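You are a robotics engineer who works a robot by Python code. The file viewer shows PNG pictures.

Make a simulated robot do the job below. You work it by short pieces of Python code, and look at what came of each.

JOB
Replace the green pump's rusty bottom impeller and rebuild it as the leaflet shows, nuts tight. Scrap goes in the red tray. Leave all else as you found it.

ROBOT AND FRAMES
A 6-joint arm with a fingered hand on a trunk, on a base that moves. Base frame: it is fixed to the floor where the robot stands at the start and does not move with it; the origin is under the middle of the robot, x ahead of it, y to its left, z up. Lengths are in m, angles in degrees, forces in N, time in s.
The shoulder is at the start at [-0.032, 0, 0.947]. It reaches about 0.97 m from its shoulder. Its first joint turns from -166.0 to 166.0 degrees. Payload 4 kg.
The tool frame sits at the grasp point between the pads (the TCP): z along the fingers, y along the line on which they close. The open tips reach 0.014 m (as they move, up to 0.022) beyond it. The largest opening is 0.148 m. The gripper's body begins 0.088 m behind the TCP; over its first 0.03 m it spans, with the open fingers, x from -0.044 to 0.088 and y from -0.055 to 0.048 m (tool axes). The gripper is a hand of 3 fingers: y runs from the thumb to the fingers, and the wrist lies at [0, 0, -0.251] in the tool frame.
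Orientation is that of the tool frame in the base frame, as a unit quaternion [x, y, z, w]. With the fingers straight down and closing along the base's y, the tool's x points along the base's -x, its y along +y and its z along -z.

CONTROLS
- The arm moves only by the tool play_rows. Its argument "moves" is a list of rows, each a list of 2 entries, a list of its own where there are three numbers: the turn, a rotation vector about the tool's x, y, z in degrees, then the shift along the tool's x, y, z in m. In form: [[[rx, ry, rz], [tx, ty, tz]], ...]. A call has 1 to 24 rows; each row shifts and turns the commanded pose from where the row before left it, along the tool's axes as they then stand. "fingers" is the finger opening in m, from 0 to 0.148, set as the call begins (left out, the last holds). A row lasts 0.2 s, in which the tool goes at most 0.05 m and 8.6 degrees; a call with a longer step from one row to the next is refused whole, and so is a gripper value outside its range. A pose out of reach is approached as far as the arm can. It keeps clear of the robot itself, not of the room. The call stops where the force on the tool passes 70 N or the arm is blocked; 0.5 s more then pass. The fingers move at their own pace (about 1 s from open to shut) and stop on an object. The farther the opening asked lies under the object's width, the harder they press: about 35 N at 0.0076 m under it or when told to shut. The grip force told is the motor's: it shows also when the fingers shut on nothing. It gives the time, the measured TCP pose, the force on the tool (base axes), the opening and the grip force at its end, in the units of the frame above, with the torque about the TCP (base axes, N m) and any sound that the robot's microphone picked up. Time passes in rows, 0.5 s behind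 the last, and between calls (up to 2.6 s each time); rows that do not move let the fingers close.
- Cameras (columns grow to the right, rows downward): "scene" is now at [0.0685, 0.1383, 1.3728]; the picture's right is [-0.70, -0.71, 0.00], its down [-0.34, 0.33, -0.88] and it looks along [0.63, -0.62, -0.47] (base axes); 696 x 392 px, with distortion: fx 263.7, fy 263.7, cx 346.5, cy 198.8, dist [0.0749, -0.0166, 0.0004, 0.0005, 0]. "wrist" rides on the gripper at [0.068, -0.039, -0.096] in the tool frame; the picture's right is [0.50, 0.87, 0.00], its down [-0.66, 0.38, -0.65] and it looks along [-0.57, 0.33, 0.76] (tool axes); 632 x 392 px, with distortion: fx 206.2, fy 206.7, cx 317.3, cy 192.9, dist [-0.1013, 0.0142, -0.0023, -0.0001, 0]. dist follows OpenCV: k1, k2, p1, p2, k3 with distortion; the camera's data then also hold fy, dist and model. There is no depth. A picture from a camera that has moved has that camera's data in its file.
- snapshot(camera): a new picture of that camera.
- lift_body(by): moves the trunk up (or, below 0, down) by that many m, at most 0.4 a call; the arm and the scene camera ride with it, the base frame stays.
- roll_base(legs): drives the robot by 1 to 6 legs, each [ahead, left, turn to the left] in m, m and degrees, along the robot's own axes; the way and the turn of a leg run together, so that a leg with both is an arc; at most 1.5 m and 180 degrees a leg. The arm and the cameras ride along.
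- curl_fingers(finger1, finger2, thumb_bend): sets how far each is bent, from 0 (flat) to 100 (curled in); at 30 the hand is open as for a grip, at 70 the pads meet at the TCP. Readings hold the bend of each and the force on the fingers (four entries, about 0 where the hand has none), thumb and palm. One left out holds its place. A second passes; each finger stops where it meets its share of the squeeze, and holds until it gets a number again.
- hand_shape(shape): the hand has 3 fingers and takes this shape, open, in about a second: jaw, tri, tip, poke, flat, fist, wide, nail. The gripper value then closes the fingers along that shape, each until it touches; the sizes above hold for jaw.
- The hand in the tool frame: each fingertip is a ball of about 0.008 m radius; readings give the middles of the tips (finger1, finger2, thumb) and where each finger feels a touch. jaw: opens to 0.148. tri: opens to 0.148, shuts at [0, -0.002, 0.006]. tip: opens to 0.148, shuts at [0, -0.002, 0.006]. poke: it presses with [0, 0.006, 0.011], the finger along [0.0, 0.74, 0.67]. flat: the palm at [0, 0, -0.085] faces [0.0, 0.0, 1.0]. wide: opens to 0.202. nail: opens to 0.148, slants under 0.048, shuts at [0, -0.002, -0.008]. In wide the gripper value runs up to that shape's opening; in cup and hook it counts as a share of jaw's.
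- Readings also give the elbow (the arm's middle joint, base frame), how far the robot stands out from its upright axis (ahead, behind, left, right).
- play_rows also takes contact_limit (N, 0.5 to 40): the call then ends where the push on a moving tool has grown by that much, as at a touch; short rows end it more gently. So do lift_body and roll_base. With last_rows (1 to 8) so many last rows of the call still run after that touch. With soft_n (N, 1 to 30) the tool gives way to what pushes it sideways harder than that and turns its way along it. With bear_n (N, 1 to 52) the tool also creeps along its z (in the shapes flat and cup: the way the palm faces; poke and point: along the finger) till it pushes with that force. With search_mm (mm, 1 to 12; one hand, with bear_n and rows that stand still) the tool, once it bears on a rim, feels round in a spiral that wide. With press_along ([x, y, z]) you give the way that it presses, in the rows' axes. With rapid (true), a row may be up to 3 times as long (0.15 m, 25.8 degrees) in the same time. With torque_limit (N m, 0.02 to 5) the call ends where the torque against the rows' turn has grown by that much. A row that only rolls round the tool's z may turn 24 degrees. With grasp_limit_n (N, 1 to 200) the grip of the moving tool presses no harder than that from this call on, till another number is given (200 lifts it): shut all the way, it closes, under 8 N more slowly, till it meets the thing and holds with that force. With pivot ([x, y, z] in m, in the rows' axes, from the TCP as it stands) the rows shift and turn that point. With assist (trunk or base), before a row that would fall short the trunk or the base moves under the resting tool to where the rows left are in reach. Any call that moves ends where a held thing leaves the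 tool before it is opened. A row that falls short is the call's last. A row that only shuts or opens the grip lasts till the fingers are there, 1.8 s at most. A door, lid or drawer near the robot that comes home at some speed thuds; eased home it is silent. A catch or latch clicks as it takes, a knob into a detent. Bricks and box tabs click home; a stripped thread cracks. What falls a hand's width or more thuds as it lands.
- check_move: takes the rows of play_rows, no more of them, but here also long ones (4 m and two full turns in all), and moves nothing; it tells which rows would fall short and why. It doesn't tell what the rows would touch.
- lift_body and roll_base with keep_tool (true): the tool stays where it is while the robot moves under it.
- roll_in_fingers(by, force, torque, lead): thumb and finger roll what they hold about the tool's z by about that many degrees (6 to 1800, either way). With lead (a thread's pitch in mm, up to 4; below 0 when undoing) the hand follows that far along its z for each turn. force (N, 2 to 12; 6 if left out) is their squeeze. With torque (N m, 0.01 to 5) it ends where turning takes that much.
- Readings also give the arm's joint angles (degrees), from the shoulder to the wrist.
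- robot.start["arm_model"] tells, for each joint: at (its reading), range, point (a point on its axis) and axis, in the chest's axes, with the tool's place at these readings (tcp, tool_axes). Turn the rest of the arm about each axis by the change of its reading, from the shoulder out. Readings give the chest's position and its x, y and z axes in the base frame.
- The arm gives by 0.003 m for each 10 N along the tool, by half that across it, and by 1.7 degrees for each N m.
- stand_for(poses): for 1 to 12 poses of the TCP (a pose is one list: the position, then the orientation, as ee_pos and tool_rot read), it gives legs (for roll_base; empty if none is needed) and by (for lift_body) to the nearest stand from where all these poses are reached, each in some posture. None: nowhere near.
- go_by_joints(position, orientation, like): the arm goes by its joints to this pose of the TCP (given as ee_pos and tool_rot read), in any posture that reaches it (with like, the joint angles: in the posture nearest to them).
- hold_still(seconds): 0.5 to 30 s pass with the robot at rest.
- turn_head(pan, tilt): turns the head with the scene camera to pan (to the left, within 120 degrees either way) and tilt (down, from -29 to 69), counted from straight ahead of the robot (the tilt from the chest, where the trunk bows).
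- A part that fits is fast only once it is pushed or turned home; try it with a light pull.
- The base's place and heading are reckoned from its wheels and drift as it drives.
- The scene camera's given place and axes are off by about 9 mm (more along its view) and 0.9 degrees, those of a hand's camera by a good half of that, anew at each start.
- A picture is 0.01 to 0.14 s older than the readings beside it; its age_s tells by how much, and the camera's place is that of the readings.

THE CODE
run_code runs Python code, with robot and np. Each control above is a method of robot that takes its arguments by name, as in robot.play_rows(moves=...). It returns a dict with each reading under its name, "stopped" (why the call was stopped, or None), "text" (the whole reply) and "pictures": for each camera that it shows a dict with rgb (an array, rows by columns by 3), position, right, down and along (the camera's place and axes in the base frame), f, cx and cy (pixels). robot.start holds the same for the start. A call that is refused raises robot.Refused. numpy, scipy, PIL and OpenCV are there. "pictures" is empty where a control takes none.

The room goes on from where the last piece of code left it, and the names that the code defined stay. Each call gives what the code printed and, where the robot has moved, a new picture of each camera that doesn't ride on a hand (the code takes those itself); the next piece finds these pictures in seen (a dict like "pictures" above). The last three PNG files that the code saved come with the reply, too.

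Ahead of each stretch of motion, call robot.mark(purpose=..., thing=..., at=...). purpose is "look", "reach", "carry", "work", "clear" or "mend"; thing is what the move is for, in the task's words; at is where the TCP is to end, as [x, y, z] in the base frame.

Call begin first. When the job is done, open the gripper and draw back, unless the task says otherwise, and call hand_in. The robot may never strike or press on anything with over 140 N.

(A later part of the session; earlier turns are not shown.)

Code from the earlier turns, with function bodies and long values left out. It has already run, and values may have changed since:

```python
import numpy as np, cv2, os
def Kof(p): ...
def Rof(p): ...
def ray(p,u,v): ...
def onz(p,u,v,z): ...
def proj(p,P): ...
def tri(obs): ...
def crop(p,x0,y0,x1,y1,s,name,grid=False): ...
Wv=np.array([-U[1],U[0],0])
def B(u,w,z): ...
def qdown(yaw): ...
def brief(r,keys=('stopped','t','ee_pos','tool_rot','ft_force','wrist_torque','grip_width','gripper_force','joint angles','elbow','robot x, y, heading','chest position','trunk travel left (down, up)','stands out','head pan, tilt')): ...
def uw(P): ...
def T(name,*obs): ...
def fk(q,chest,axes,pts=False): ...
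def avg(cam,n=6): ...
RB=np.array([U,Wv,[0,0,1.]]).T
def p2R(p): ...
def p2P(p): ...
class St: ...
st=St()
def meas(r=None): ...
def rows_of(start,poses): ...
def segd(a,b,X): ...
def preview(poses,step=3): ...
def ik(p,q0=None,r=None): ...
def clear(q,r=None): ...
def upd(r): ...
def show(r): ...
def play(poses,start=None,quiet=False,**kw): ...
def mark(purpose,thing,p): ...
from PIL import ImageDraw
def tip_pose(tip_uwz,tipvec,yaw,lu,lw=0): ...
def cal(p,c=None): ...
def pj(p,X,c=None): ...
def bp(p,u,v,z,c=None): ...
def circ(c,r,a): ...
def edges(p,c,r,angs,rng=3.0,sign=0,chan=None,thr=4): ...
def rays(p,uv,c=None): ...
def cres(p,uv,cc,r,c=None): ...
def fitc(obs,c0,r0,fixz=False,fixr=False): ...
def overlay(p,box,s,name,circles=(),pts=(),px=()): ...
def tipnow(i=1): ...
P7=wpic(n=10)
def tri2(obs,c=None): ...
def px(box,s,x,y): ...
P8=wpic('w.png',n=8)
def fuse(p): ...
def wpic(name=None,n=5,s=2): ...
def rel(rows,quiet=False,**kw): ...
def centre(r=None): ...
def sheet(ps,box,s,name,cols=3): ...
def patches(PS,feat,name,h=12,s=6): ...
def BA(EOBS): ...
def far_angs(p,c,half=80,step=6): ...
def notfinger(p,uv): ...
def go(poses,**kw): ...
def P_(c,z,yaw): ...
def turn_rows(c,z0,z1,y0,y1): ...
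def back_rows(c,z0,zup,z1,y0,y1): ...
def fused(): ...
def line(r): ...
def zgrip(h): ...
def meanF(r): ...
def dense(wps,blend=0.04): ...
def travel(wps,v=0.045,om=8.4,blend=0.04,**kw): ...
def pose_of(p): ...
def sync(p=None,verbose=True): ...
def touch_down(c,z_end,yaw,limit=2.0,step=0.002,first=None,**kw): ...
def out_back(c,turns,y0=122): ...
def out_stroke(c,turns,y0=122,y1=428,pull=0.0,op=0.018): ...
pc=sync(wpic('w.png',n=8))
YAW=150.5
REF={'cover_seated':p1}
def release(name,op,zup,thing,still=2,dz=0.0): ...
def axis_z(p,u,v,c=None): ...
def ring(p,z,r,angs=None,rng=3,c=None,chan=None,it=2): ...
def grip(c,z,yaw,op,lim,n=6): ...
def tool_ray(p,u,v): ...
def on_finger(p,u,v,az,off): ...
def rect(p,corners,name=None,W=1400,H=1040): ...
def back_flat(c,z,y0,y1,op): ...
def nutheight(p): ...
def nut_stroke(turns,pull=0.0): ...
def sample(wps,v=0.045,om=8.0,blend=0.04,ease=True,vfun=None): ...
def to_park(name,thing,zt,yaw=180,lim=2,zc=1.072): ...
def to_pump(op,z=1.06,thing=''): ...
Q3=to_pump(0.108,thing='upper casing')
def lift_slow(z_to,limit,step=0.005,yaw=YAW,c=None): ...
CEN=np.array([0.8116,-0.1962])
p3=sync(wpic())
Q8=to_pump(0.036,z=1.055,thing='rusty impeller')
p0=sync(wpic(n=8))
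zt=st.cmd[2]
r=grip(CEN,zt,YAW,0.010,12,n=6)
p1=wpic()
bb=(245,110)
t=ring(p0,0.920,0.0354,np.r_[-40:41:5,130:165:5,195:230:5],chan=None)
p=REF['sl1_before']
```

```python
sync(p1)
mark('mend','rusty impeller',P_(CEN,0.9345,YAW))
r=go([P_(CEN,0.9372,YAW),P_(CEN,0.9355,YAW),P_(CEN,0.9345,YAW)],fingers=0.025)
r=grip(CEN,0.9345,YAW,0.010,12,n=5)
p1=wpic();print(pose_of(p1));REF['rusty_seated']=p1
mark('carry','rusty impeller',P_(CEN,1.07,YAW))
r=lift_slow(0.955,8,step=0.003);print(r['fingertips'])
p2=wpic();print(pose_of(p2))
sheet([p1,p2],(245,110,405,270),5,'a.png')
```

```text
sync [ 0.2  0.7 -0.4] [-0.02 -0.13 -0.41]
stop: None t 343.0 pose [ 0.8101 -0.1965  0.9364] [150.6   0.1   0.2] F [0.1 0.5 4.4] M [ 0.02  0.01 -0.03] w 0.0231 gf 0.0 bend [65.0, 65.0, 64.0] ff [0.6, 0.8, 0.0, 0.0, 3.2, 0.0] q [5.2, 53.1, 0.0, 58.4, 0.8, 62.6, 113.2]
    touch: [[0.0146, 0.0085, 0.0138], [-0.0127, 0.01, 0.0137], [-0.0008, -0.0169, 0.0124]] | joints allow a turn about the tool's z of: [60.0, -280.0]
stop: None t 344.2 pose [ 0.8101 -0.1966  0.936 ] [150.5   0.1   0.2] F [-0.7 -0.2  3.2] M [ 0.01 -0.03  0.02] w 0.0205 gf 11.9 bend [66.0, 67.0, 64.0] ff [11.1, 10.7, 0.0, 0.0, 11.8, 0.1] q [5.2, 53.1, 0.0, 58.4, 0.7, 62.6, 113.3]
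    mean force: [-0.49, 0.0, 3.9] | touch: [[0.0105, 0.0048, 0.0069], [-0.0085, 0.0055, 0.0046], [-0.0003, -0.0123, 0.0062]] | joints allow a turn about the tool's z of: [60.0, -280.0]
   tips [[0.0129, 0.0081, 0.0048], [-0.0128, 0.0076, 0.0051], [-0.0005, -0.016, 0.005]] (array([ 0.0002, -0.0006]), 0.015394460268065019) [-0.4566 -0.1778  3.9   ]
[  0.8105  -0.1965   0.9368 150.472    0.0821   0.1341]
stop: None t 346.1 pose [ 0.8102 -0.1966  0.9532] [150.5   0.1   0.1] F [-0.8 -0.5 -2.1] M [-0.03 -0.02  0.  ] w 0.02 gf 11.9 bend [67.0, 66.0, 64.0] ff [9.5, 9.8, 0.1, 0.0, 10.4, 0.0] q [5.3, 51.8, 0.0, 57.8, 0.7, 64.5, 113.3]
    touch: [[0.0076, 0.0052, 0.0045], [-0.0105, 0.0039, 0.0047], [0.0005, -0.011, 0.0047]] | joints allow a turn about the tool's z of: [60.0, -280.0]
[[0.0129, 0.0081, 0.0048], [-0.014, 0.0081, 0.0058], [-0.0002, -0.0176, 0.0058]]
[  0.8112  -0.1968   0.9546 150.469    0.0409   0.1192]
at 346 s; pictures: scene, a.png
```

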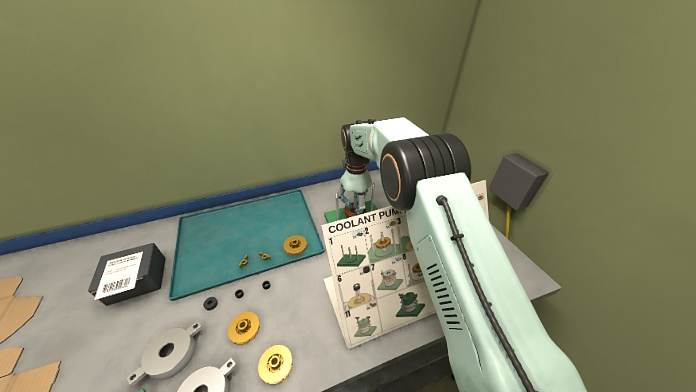

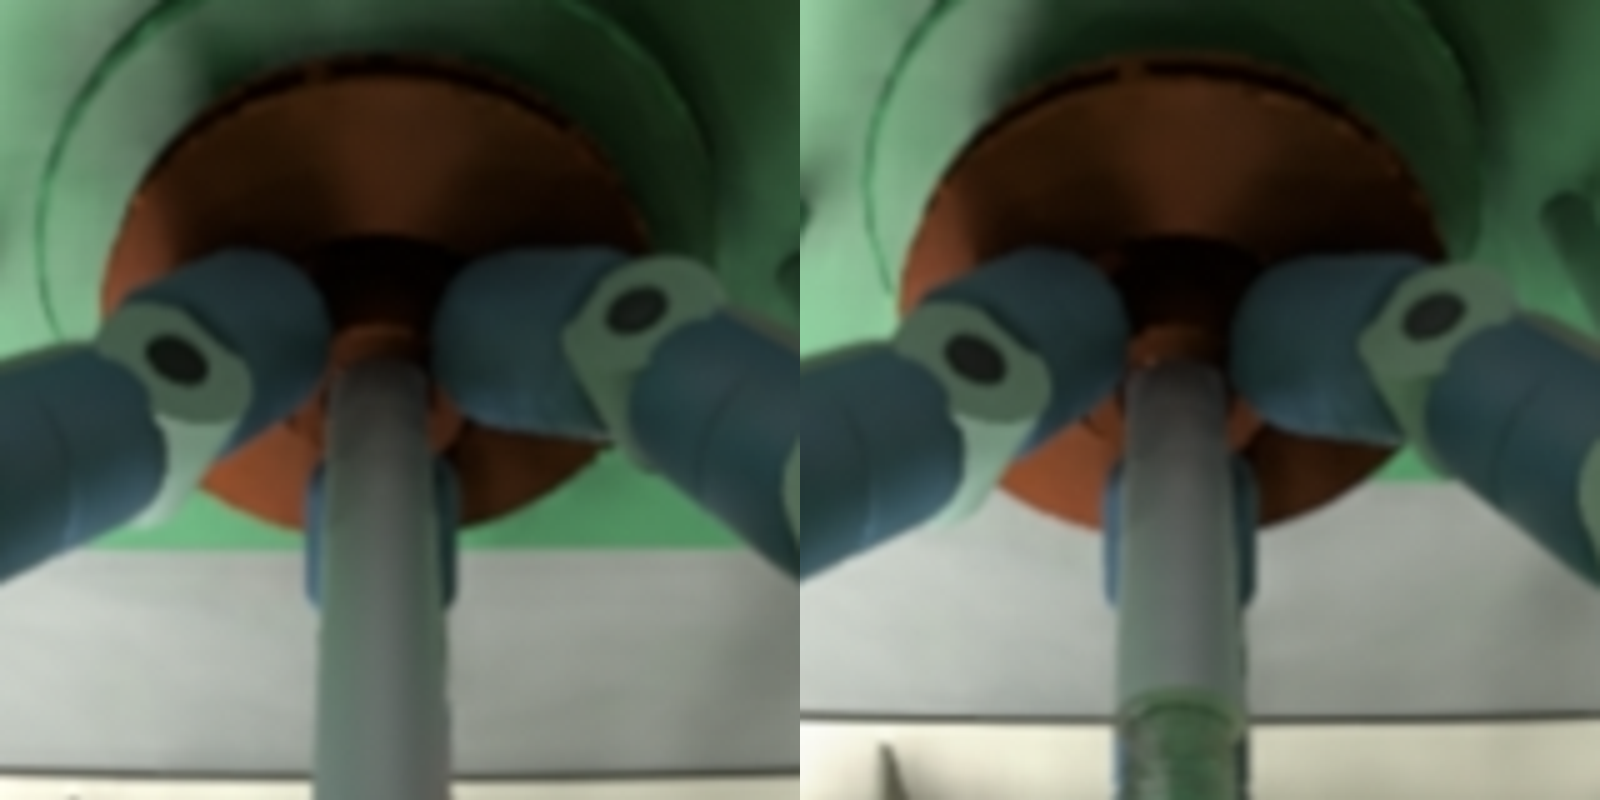

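```python
r=lift_slow(1.046,8);assert not r['stopped']
p3=sync(wpic('w.png'));REF['rusty_up']=p3
print([bp(Q8,u/2,v/2,0.912) for u,v in((950,188),(1238,94),(1137,315),(949,371))])
print('floor',[bp(Q8,u/2,v/2,0.885) for u,v in((958,196),(1163,126),(1106,298),(953,345))])
RED=np.array([0.783,-0.462]);d=(RED-[0.1495,-0.13]);d/=np.linalg.norm(d)
def PL(c,z,yaw,l): return np.array([c[0],c[1],z,yaw,l*d[0],l*d[1]])
for l in (5,7,9): preview([PL(RED,1.0,135,l),PL(RED,0.915,135,l)],1)
```

```text
stop: None t 350.3 pose [ 0.81   -0.197   1.0462] [150.5   0.1   0.1] F [ 0.8  0.2 -2. ] M [0.02 0.01 0.05] w 0.02 gf 11.7 bend [67.0, 67.0, 64.0] ff [8.6, 9.2, 0.0, 0.0, 11.9, 0.1] q [5.3, 46.8, 0.0, 52.1, 0.7, 75.2, 113.4]
    touch: [[0.0091, 0.0044, 0.0046], [-0.0091, 0.0028, 0.0056], [0.0002, -0.0117, 0.0049]] | joints allow a turn about the tool's z of: [60.0, -280.0]
sync [-0.8 -0.4  0.6] [-0.05  0.07  0.12]
[array([ 0.8413, -0.3703,  0.912 ]), array([ 0.8957, -0.5071,  0.912 ]), array([ 0.7668, -0.5684,  0.912 ]), array([ 0.7116, -0.436 ,  0.912 ])]
floor [array([ 0.8308, -0.3984,  0.885 ]), array([ 0.8806, -0.5139,  0.885 ]), array([ 0.7659, -0.5678,  0.885 ]), array([ 0.7172, -0.4533,  0.885 ])]
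0 [  0.783  -0.462   1.    135.      4.429  -2.321] [ 28.  57.   0.  42.   3.  71. 106.] 0.0 [0.192, 0.143, 0.184]
1 [  0.783  -0.462   0.915 135.      4.429  -2.321] [ 27.  62.   0.  46.   3.  62. 106.] 0.0 [0.162, 0.089, 0.177]
0 [  0.783  -0.462   1.    135.      6.2    -3.249] [ 28.  54.   0.  47.   3.  67. 106.] 0.0 [0.206, 0.147, 0.179]
1 [  0.783  -0.462   0.915 135.      6.2    -3.249] [ 27.  60.   0.  50.   3.  58. 106.] 0.0 [0.174, 0.092, 0.17]
0 [  0.783  -0.462   1.    135.      7.972  -4.178] [ 28.  52.   0.  51.   3.  63. 106.] 0.0 [0.219, 0.149, 0.173]
1 [  0.783  -0.462   0.915 135.      7.972  -4.178] [ 27.  58.   0.  54.   3.  54. 106.] 0.0 [0.184, 0.093, 0.162]
at 350 s; pictures: scene, w.png
```

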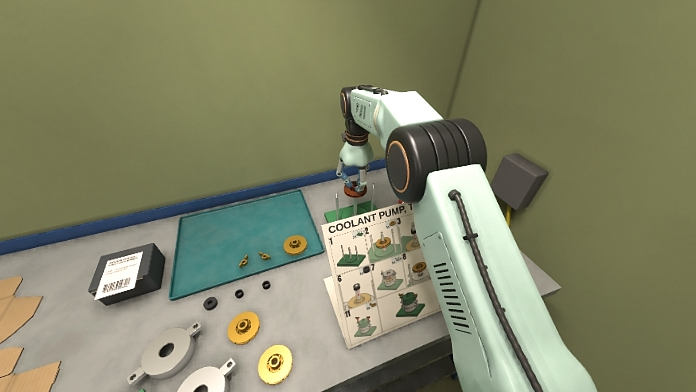

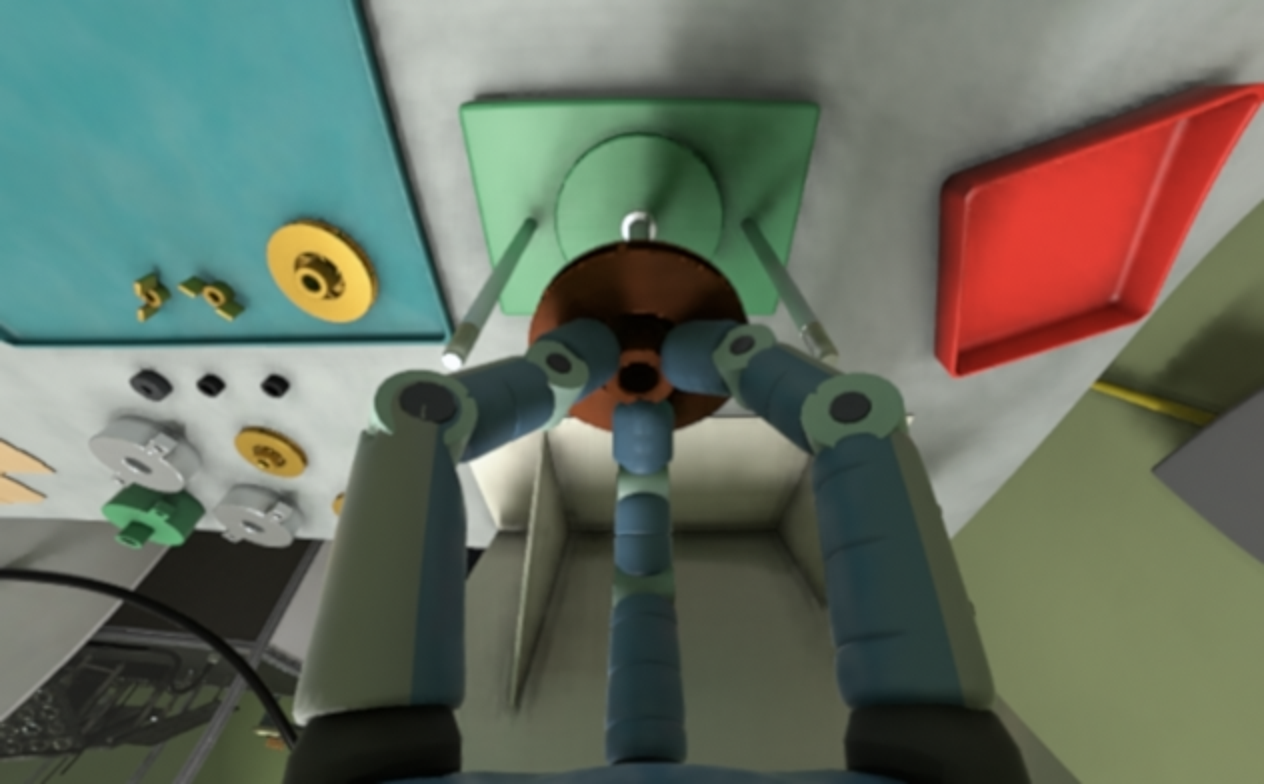

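```python
print('TR',tri2([(P7,1075/2-.25,659/2-.25),(P8,1143/2-.25,722/2-.25),(pc,1058/2-.25,729/2-.25),(Q3,1072/2-.25,764/2-.25),(Q8,1077/2-.25,780/2-.25)]))
S6=avg('scene')
r=st.r;P,Rt,pt=fk(r['joint angles'],np.array(r['chest position']),r['chest axes'],True)
print('TR scene+wrist',tri([(S6,487.5,179.5),(cal(P7),1075/2-.25,659/2-.25)])[0]@RB)
a,b=pt[4],pt[5];ax=(b-a)/np.linalg.norm(b-a);dn=np.array([0,0,-1.]);dn-=ax*(dn@ax);dn/=np.linalg.norm(dn);lf=np.cross(ax,dn);lf*=np.sign(lf@Wv)
im=crop(S6,325,65,505,215,7,'a.png');d_=ImageDraw.Draw(im)
for off,side,col in ((0,0.035,'red'),(0.04,0.035,'yellow'),(0.06,0.035,'cyan'),(0.08,0.035,'magenta')):
    q=proj(S6,np.array([b-ax*s+dn*off+lf*side for s in np.linspace(0,0.24,7)]));xy=[tuple(x) for x in (q+.5-[325,65])*7];d_.line(xy,fill=col)
    for x,y in xy: d_.ellipse([x-2,y-2,x+2,y+2],fill=col)
im.save('a.png')
```

```text
TR (array([ 0.6   , -0.4507,  1.1449]), [0.0002, 0.0007, 0.0011, 0.0004, 0.0006])
TR scene+wrist [ 0.5921 -0.46    1.1442]
at 350 s; pictures: a.png
```

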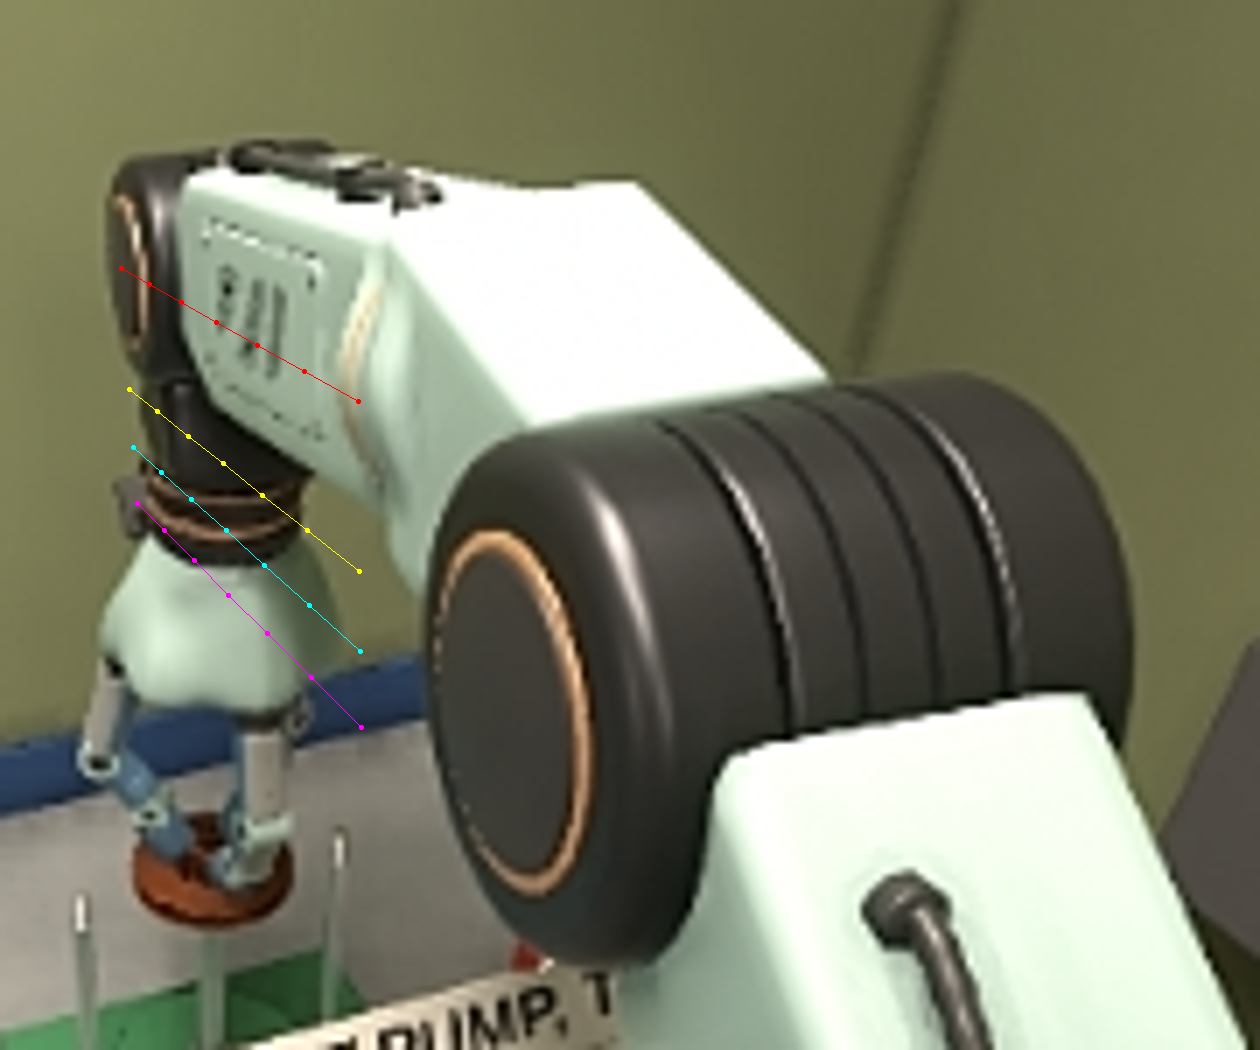

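```python
LF=np.array([[0.598,w,1.146] for w in np.linspace(-0.032,-0.451,40)])
def travel(wps,v=0.045,om=8.4,blend=0.04,minc=0.09,**kw):
    ps=sample([st.cmd]+list(wps),v=v,om=om,blend=blend)
    q=None
    for p in ps:
        q,e=ik(p,q);assert e<0.02,('reach',p,e);assert abs(q[6])<171,('j7',p,q);c=clear(q);assert min(c)>minc,('leaflet',p,c)
    return go(ps,**kw)
RED=np.array([0.780,-0.475]);d=(RED-[0.1495,-0.13]);d/=np.linalg.norm(d)
preview([PL(RED,0.935,140,6),PL(RED,0.912,140,6)],1)
mark('carry','rusty impeller',PL(RED,0.912,140,6))
r=travel([P_(CEN,1.082,YAW),PL((0.79,-0.36),1.08,146,4),PL(RED,1.0,140,6),PL(RED,0.945,140,6)],v=0.035,blend=[0.012,0.05,0.04])
p=sync(wpic('w.png'))
```

```text
0 [  0.78   -0.475   0.935 140.      5.264  -2.88 ] [ 28.  60.   0.  46.   3.  63. 100.] 0.0 [0.184, 0.1, 0.162]
1 [  0.78   -0.475   0.912 140.      5.264  -2.88 ] [ 28.  62.   0.  46.   3.  61. 100.] 0.0 [0.174, 0.084, 0.16]
stop: None t 353.4 pose [ 0.7815 -0.4751  0.9427] [140.5   5.1  -2.8] F [ 0.6  0.2 -1.1] M [ 0.03 -0.02 -0.01] w 0.02 gf 11.7 bend [67.0, 67.0, 64.0] ff [9.1, 8.7, 0.1, 0.0, 11.7, 0.0] q [28.3, 60.1, 0.0, 44.4, 3.0, 64.5, 99.7]
    touch: [[0.0091, 0.0027, 0.0053], [-0.0093, 0.0034, 0.0053], [0.0003, -0.0121, 0.0058]] | joints allow a turn about the tool's z of: [70.0, -270.0]
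sync [ 1.1  0.1 -1.7] [ 0.42 -0.13  0.03]
at 353 s; pictures: scene, w.png
```

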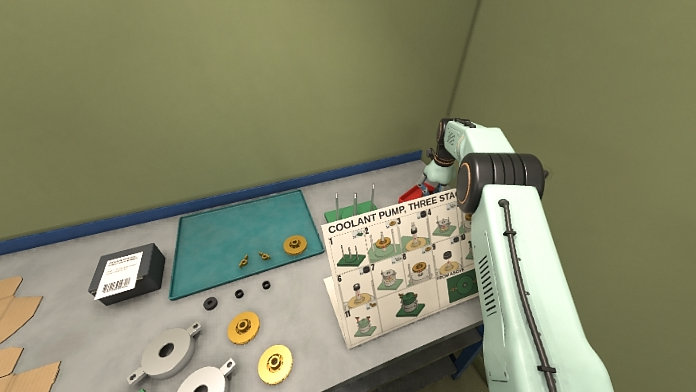

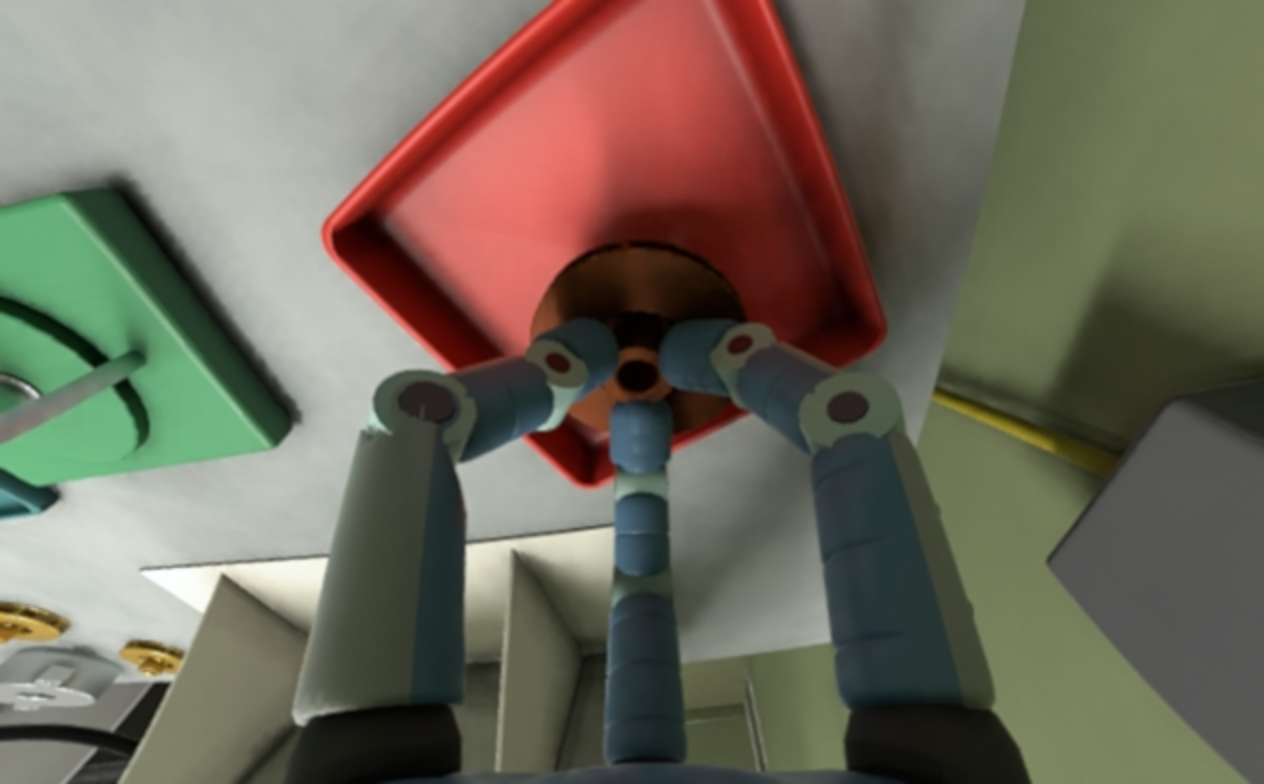

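```python
ps=list(sample([st.cmd,PL(RED,0.922,140,6)],v=0.005,ease=False))+list(sample([PL(RED,0.922,140,6),PL(RED,0.904,140,6)],v=0.002,ease=False))
r=go(ps,contact_limit=2.5)
p=sync(wpic());z=st.cmd[2]
assert r['stopped'] and z<0.92
mark('clear','rusty impeller',PL(RED,0.96,140,6))
r=go([PL(RED,z,140,6)]*3+list(sample([PL(RED,z,140,6),PL(RED,0.965,140,6)],v=0.025)),fingers=0.036)
p=sync(wpic('w.png'))
```

```text
stop: stopped in row 14: the force on the tool changed by as much as was asked; the commanded pose now lies on the row's line, as far along as the tool got t 356.6 pose [ 0.7806 -0.4754  0.9088] [139.9   5.2  -2.8] F [-0.3 -0.  -1.1] M [0.04 0.05 0.01] w 0.0207 gf 12.0 bend [67.0, 67.0, 64.0] ff [8.2, 9.8, 0.0, 0.0, 13.2, 0.0] q [28.2, 62.4, 0.0, 45.4, 3.1, 61.2, 100.1]
    touch: [[0.009, 0.0041, 0.0063], [-0.0089, 0.0025, 0.0048], [-0.0002, -0.012, 0.0061]] | joints allow a turn about the tool's z of: [70.0, -270.0] | stopped in row 14: the force on the tool changed by as much as was asked; the commanded pose now lies on the row's line, as far along as the tool got
sync [-0.   0.1  5.8] [-0.11 -0.13  0.05]
stop: None t 358.5 pose [ 0.7789 -0.4766  0.9645] [139.9   5.8  -3. ] F [-0.1 -0.5  0.7] M [0.01 0.04 0.01] w 0.0365 gf 0.0 bend [60.0, 60.0, 60.0] ff [0.0, 0.0, 0.1, 0.0, 0.0, 0.0] q [28.5, 58.1, 0.0, 45.0, 3.1, 65.4, 100.0]
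    joints allow a turn about the tool's z of: [70.0, -270.0]
sync [-0.5 -1.3  0. ] [-0.07  0.38 -0.17]
at 358 s; pictures: scene, w.png
```

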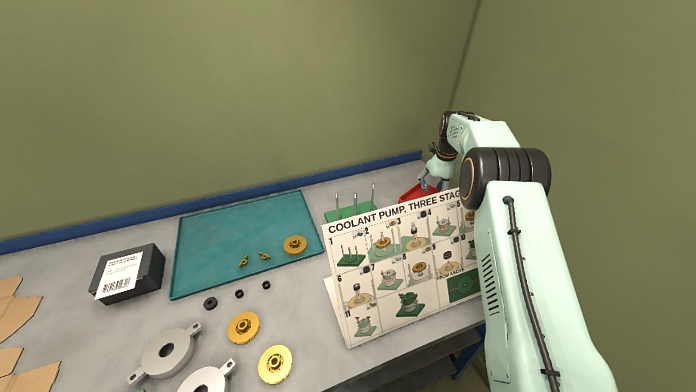

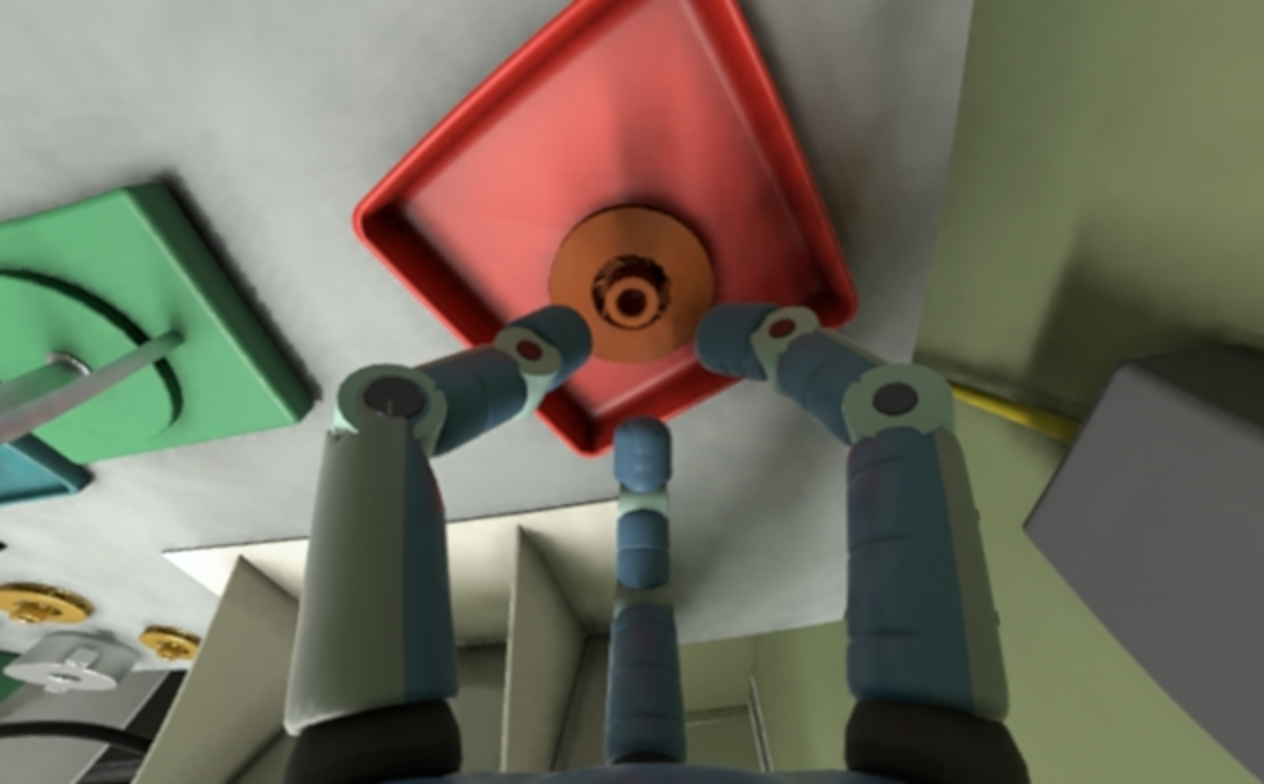

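```python
NEW=np.array([0.7769,0.0171])
mark('reach','new impeller',P_(NEW,0.91,160))
r=travel([PL((0.775,-0.44),1.04,142,5),P_((0.765,-0.28),1.085,148),P_((0.77,-0.06),1.085,155),P_(NEW,1.0,160),P_(NEW,0.925,160)],v=0.045,blend=[0.04,0.06,0.06,0.04])
p=sync(wpic('w.png',n=8))
def find_imp(p,c0,z):
    c0=np.array([c0[0],c0[1],z])
    for it in range(3):
        e=notfinger(p,edges(p,c0,0.0354,np.arange(0,360,6),4 if it==0 else 1.8,chan=[-1,-0.3,0.8]))
        x,er=fitc([(p,e)],c0,0.0354,fixr=True);c0=x[:3]
    return x,er,e
x,er,e=find_imp(p,NEW,0.895);print(x,er)
overlay(p,(240,90,410,250),7,'a.png',[(x[:3],x[3]),(x[:3]+[0,0,0.0106],0.011)],px=[e])
```

```text
stop: None t 362.1 pose [0.7765 0.0176 0.9259] [159.7  -0.2  -0. ] F [ 0.  -0.1  0.2] M [-0.01  0.01 -0.01] w 0.0365 gf 0.0 bend [60.0, 60.0, 60.0] ff [0.1, 0.0, 0.0, 0.0, 0.1, 0.1] q [-14.0, 50.5, 0.0, 65.8, -1.6, 58.2, 124.4]
    joints allow a turn about the tool's z of: [40.0, -290.0]
sync [-0.1  0.6  1.8] [-0.33 -0.2   0.  ]
[0.7778 0.0196 0.8957 0.0354] 0.10392408772541203
at 362 s; pictures: scene, w.png, a.png
```

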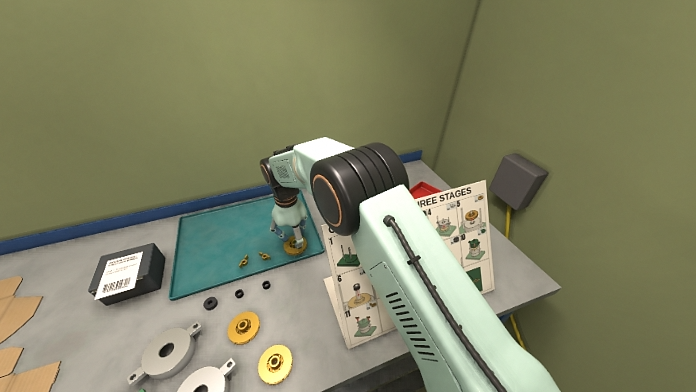

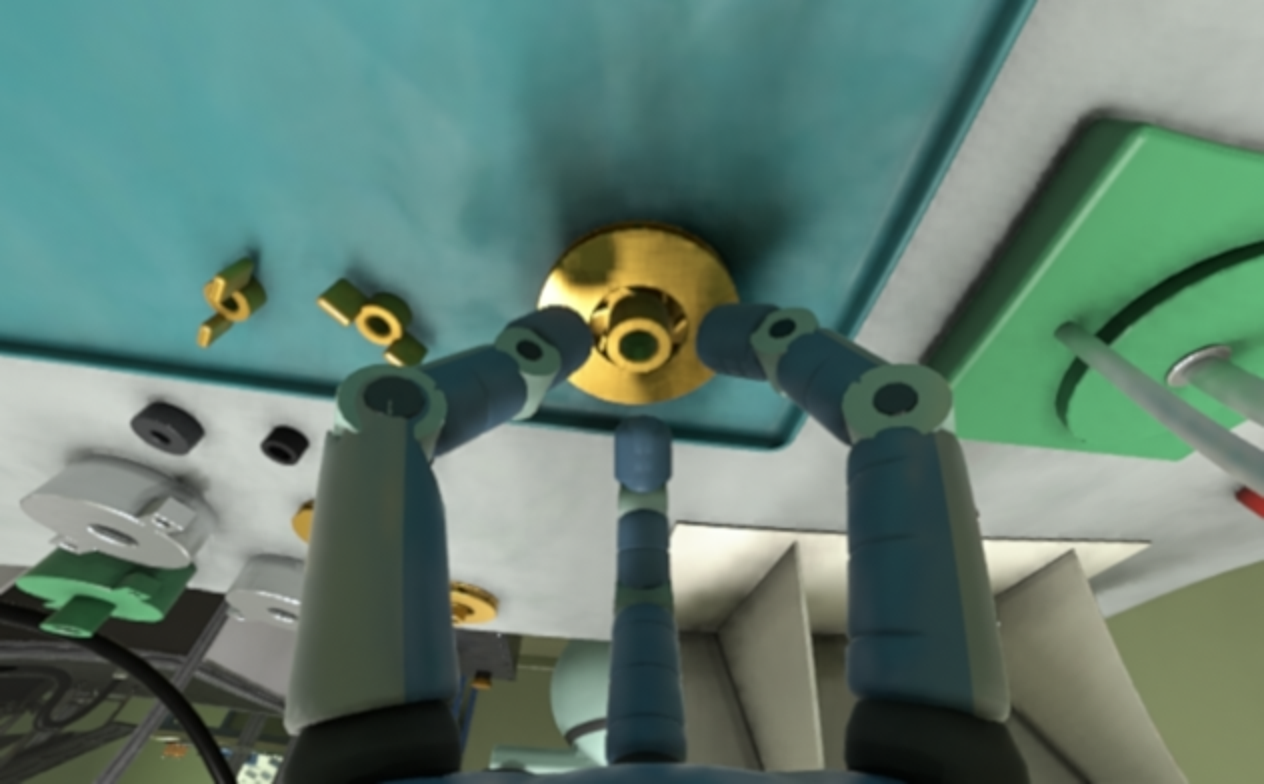

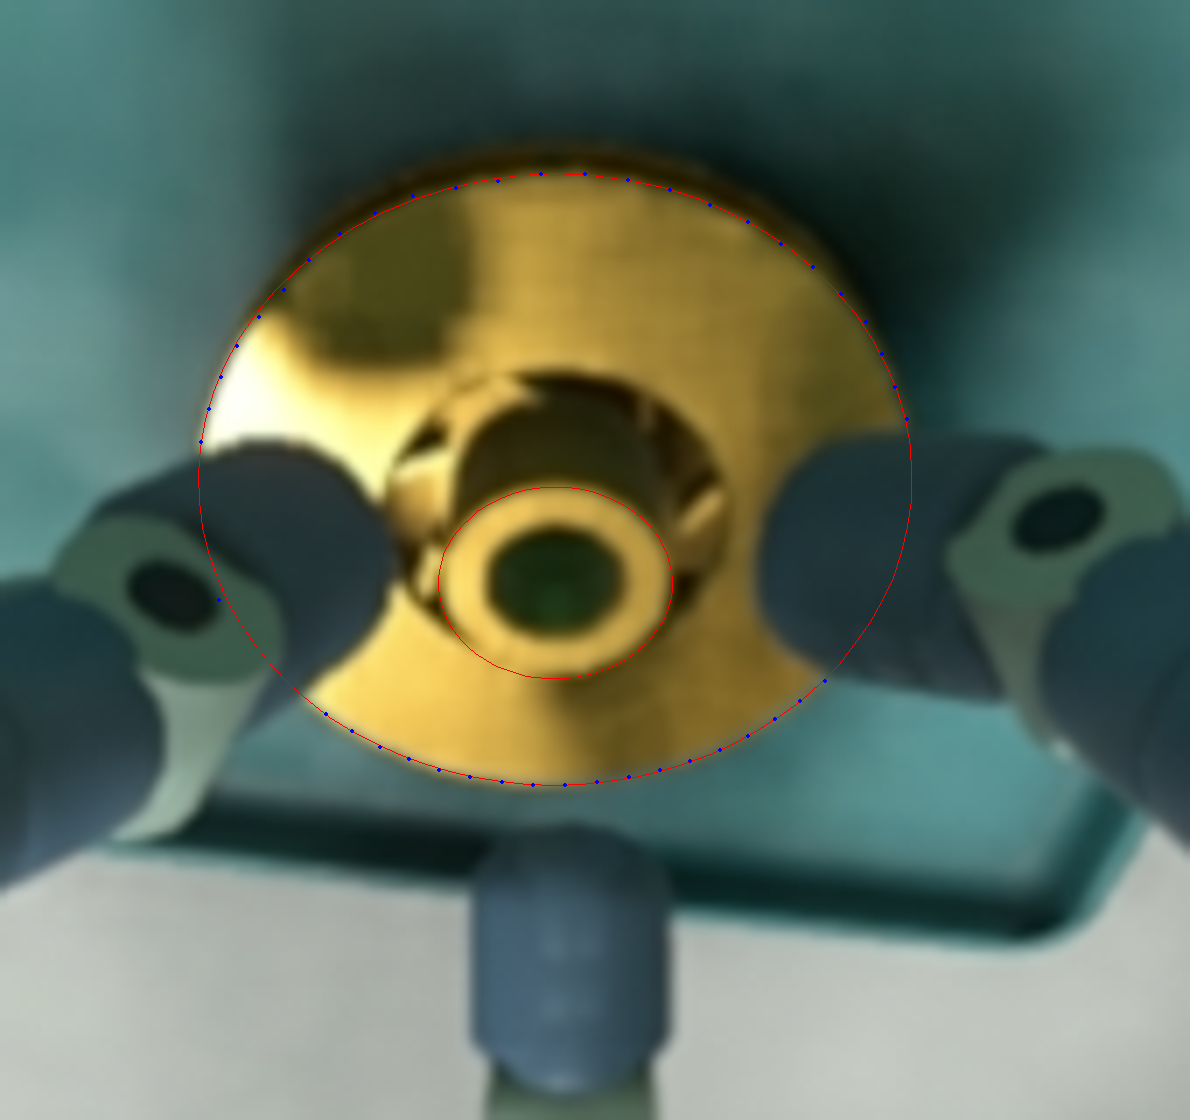

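```python
NEW=np.array([0.7774,0.0192])
mark('reach','new impeller',P_(NEW,0.909,160))
r=go([P_(NEW,z,160) for z in (0.923,0.919,0.916,0.9135,0.9115,0.910,0.9085,0.907,0.9055,0.904)],contact_limit=3.5,fingers=0.030)
p0=sync(wpic());zt=st.cmd[2]
r=grip(NEW,zt-0.0015,160,0.010,14,n=6)
p1=wpic();print(pose_of(p1))
x,er,e=find_imp(p1,NEW,0.895);print(x,er,p1['Rt'].T@(x[:3]-p1['P']))
sheet([p0,p1],(245,110,405,270),5,'a.png')
```

```text
stop: stopped in row 8: the force on the tool changed by as much as was asked; the commanded pose now lies on the row's line, as far along as the tool got t 364.2 pose [0.7797 0.0201 0.9085] [160.2  -0.1  -0. ] F [-0.1  0.6  0.6] M [-0.02 -0.04  0.  ] w 0.0302 gf 0.1 bend [62.0, 62.0, 62.0] ff [0.1, 0.2, 0.0, 0.1, 0.2, 0.0] q [-14.1, 52.3, 0.0, 65.2, -1.6, 57.0, 124.1]
    joints allow a turn about the tool's z of: [40.0, -290.0] | stopped in row 8: the force on the tool changed by as much as was asked; the commanded pose now lies on the row's line, as far along as the tool got
sync [1.7 0.9 5.5] [ 0.14 -0.17  0.03]
stop: None t 365.6 pose [0.777  0.0194 0.9097] [160.1   0.1   0. ] F [ 0.9 -0.1  2.7] M [ 0.01 -0.05 -0.01] w 0.0187 gf 13.8 bend [67.0, 66.0, 65.0] ff [12.8, 10.9, 0.0, 0.0, 14.8, 0.1] q [-14.0, 51.8, 0.0, 66.3, -1.6, 56.1, 124.0]
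    mean force: [0.96, -0.55, 3.55] | touch: [[0.0085, 0.0038, 0.0064], [-0.0092, 0.0051, 0.0054], [0.0, -0.0122, 0.0074]] | joints allow a turn about the tool's z of: [40.0, -290.0]
   tips [[0.013, 0.0077, 0.0048], [-0.0127, 0.0083, 0.0053], [-0.0008, -0.0162, 0.0057]] (array([-0.0001, -0.0007]), 0.015520789897639735) [ 1.0942 -0.1641  3.55  ]
[  0.7774   0.0186   0.9096 160.1215   0.1044   0.0842]
[0.7783 0.0197 0.8961 0.0354] 0.11941535465457773 [ 0.0004 -0.0013  0.0135]
at 366 s; pictures: scene, a.png
```

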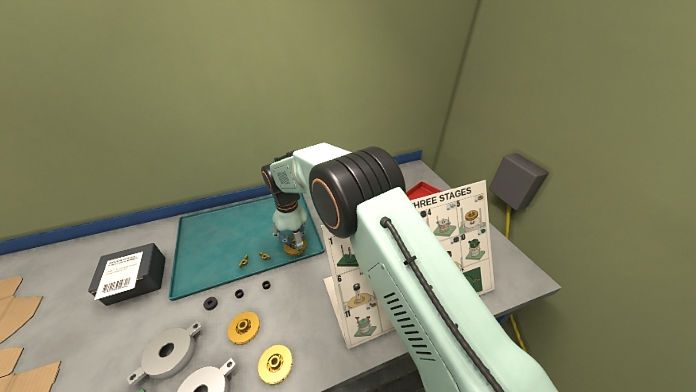

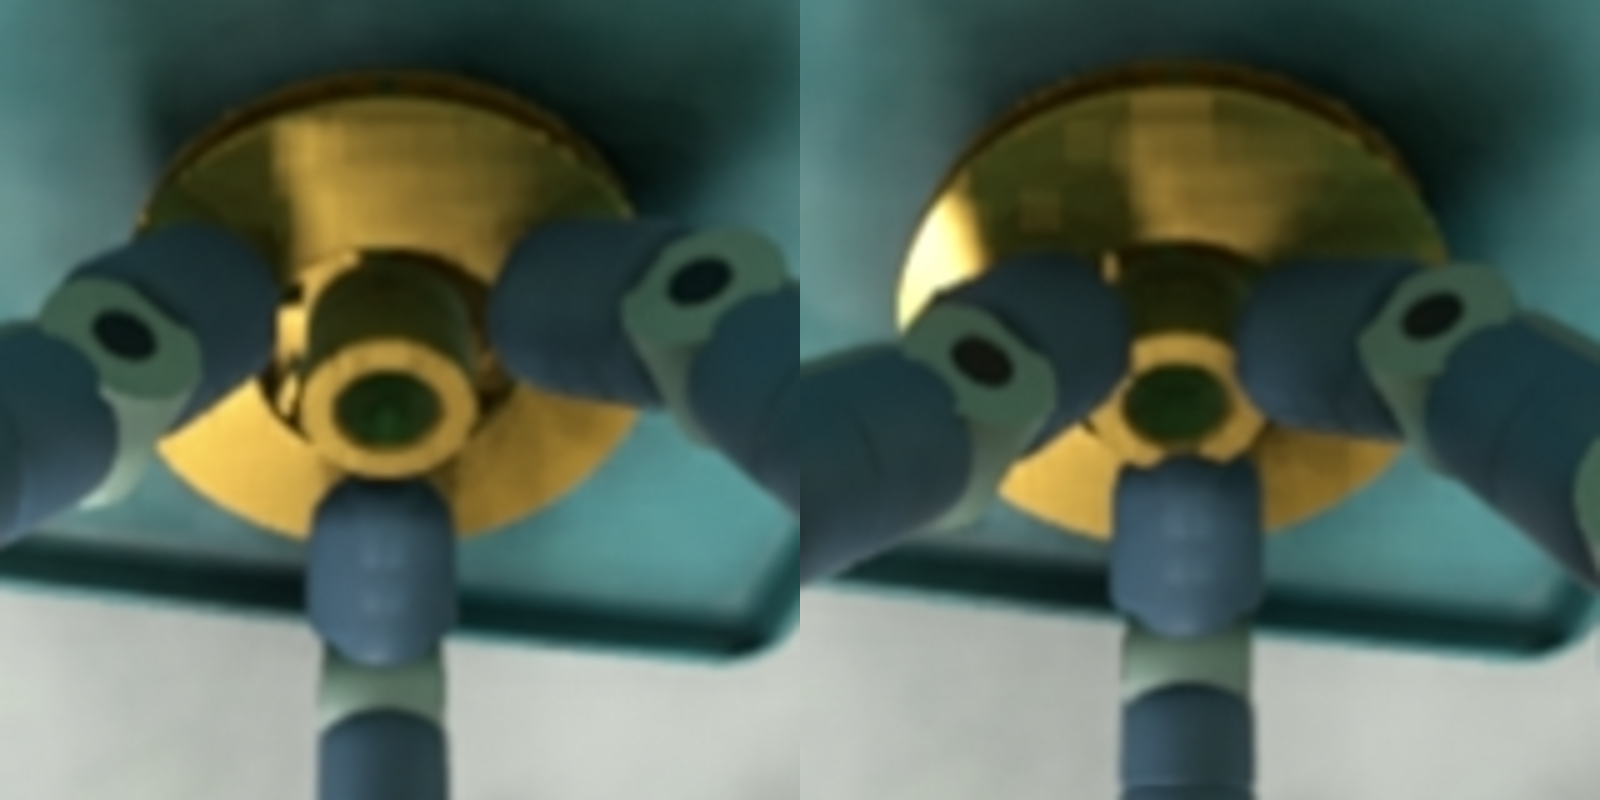

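```python
mark('carry','new impeller',P_(CEN,0.937,YAW))
r=go([P_(NEW,z,160) for z in (0.911,0.916,0.925)],quiet=True);line(r)
sync(wpic())
r=travel([P_(NEW,1.0,160),P_((0.785,-0.04),1.085,156),P_(CEN+[0,0.015],1.085,YAW),P_(CEN,1.07,YAW),P_(CEN,1.047,YAW)],v=0.035,blend=[0.04,0.05,0.015,0.01])
p=sync(wpic('w.png',n=8))
def inhand_imp(p,dz):
    x,er,e=find_imp(p,p['P'],p['P'][2]-dz);return p['Rt'].T@(x[:3]-p['P']),x,er,e
t,x,er,e=inhand_imp(p,0.014);print(t,x,er)
tr,xr,er2,e2=inhand_imp(REF['rusty_up'],0.015);print('rusty',tr,er2)
overlay(p,(240,90,410,250),7,'a.png',[(x[:3],x[3]),(x[:3]+[0,0,0.0106],0.011),(x[:3]+[0,0,0.0106],0.0065)],px=[e])
```

```text
None 366.7 [0.7777 0.0193 0.9245] 160.2 F [-0.3  0.6 -1.9] Mz -0.01 w 0.0188 ff [11.8, 10.7, 13.5] []
sync [ 0.6 -0.4 -0.3] [0.13 0.05 0.05]
stop: None t 369.4 pose [ 0.8096 -0.1973  1.0465] [150.4   0.4   0.2] F [ 0.9 -0.1 -1.9] M [-0.   -0.02 -0.03] w 0.018 gf 13.7 bend [67.0, 67.0, 65.0] ff [11.5, 10.3, 0.0, 0.0, 13.7, 0.1] q [5.4, 46.3, 0.0, 53.0, 0.7, 74.6, 113.4]
    touch: [[0.0097, 0.0029, 0.0049], [-0.0086, 0.0036, 0.005], [0.0001, -0.0118, 0.006]] | joints allow a turn about the tool's z of: [60.0, -280.0]
sync [-1.6 -1.3  0.2] [-0.17  0.3   0.15]
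[ 0.0003 -0.002   0.0138] [ 0.8113 -0.1959  1.0334  0.0354] 0.3118800071488584
rusty [ 0.0006 -0.0011  0.017 ] 0.2965810746802383
at 369 s; pictures: scene, w.png, a.png
```

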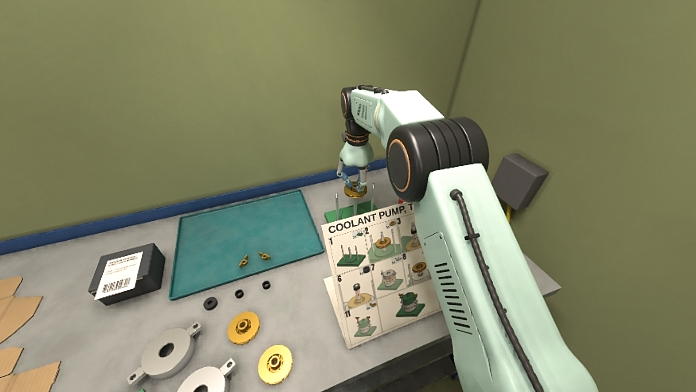

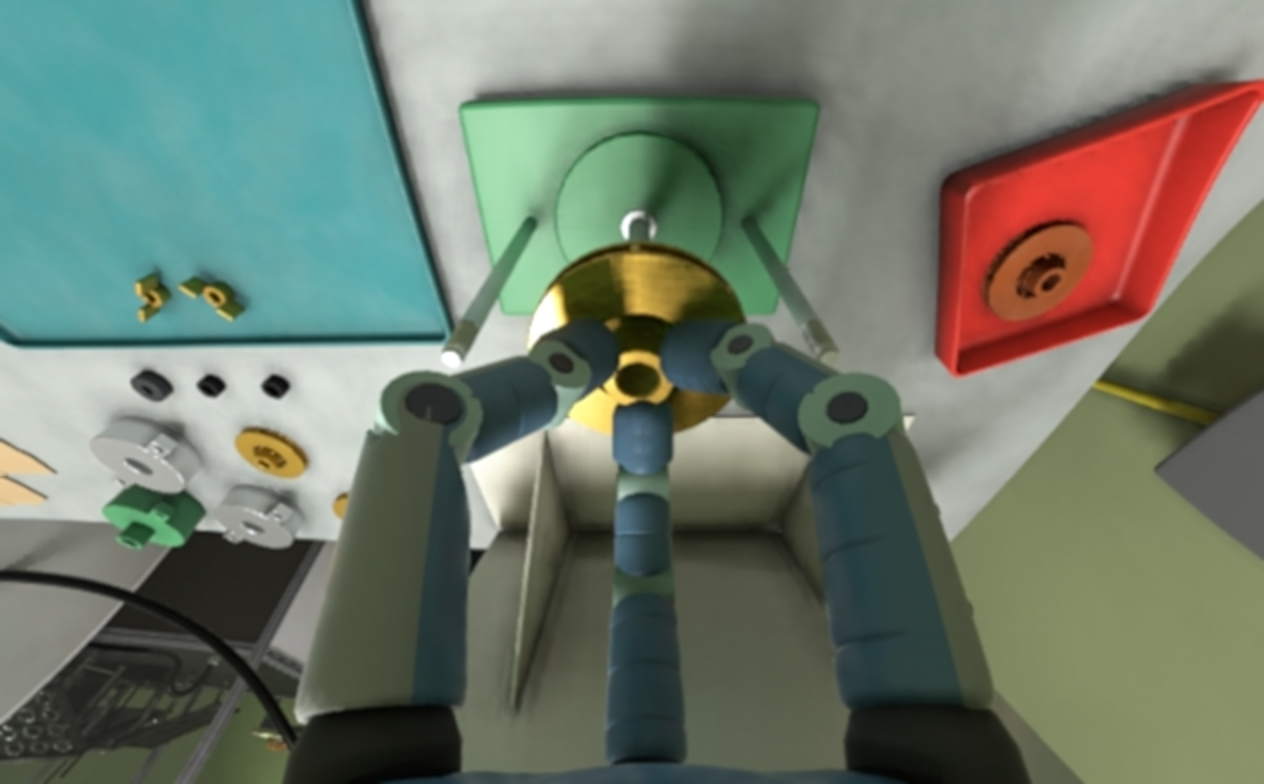

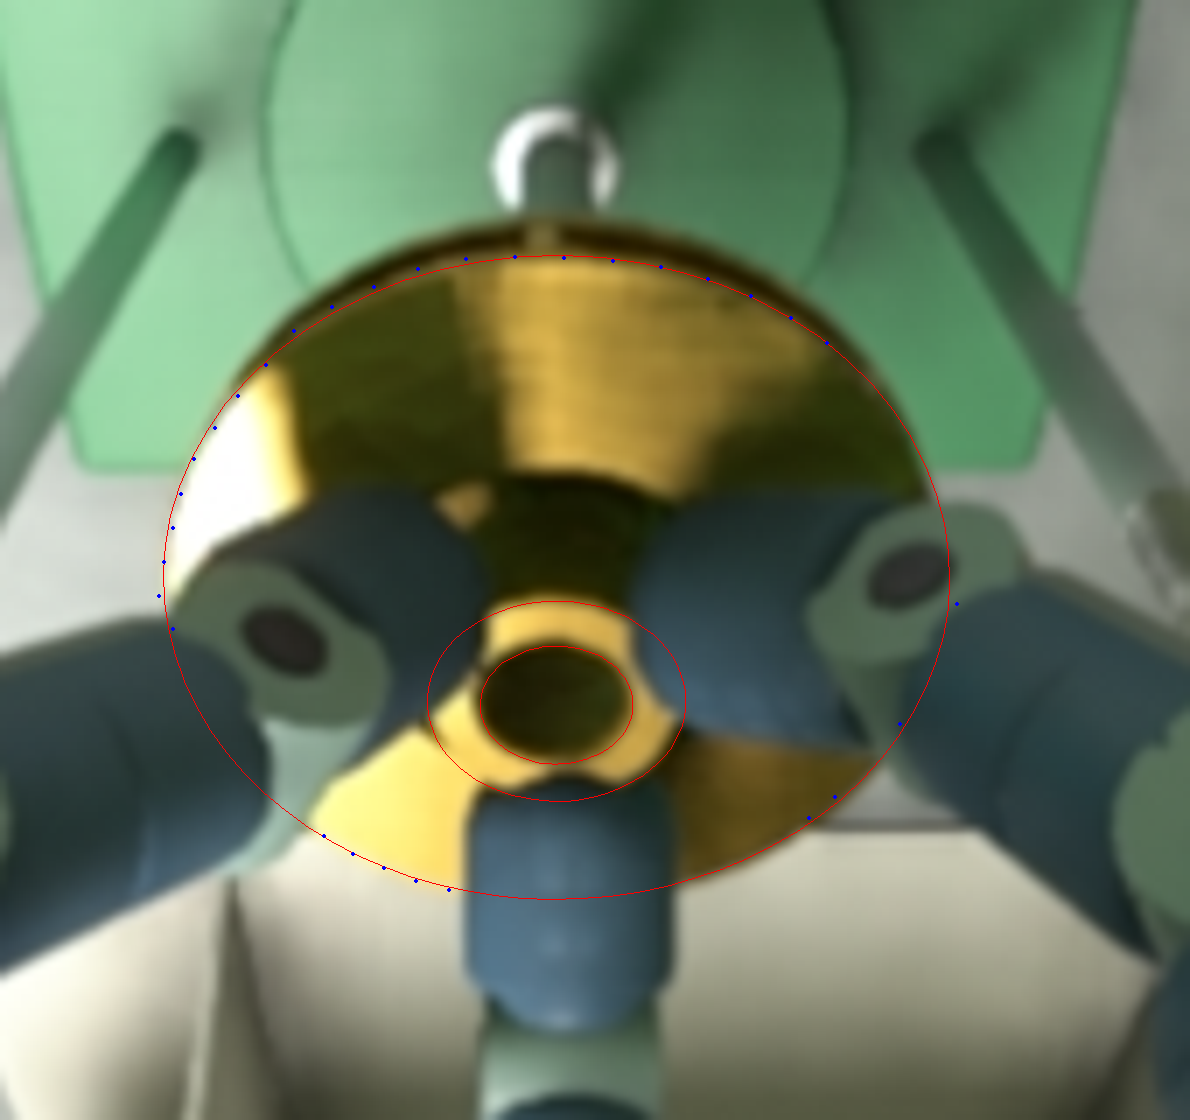

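```python
def lower(c,z_to,limit,step=0.004,yaw=YAW,**kw):
    s=st.cmd;n=int(np.ceil((s[2]-z_to)/step));r=go([P_(c,z,yaw) for z in np.linspace(s[2],z_to,n+1)[1:]],contact_limit=limit,**kw)
    if r['stopped']: st.cmd=P_(c,fused()[2],yaw)
    return r
c=np.array([0.8106,-0.1975])
r=lower(c,1.008,5,step=0.003)
p=wpic(n=6);print(pose_of(p));crop(p,240,90,410,250,6,'a.png')
```

```text
stop: None t 372.7 pose [ 0.8101 -0.197   1.0084] [150.4  -0.3  -0.3] F [ 2.2 -3.  -0.5] M [-0.05 -0.04 -0.02] w 0.0177 gf 14.4 bend [67.0, 67.0, 65.0] ff [15.2, 10.0, 0.1, 0.0, 14.5, 0.0] q [5.1, 48.6, 0.0, 55.1, 0.2, 70.8, 113.9]
    touch: [[0.0103, 0.004, 0.006], [-0.0091, 0.0035, 0.006], [-0.0001, -0.0116, 0.0057]] | joints allow a turn about the tool's z of: [50.0, -280.0]
[  0.81    -0.1967   1.0088 150.3338  -0.323   -0.2929]
at 373 s; pictures: scene, a.png
```

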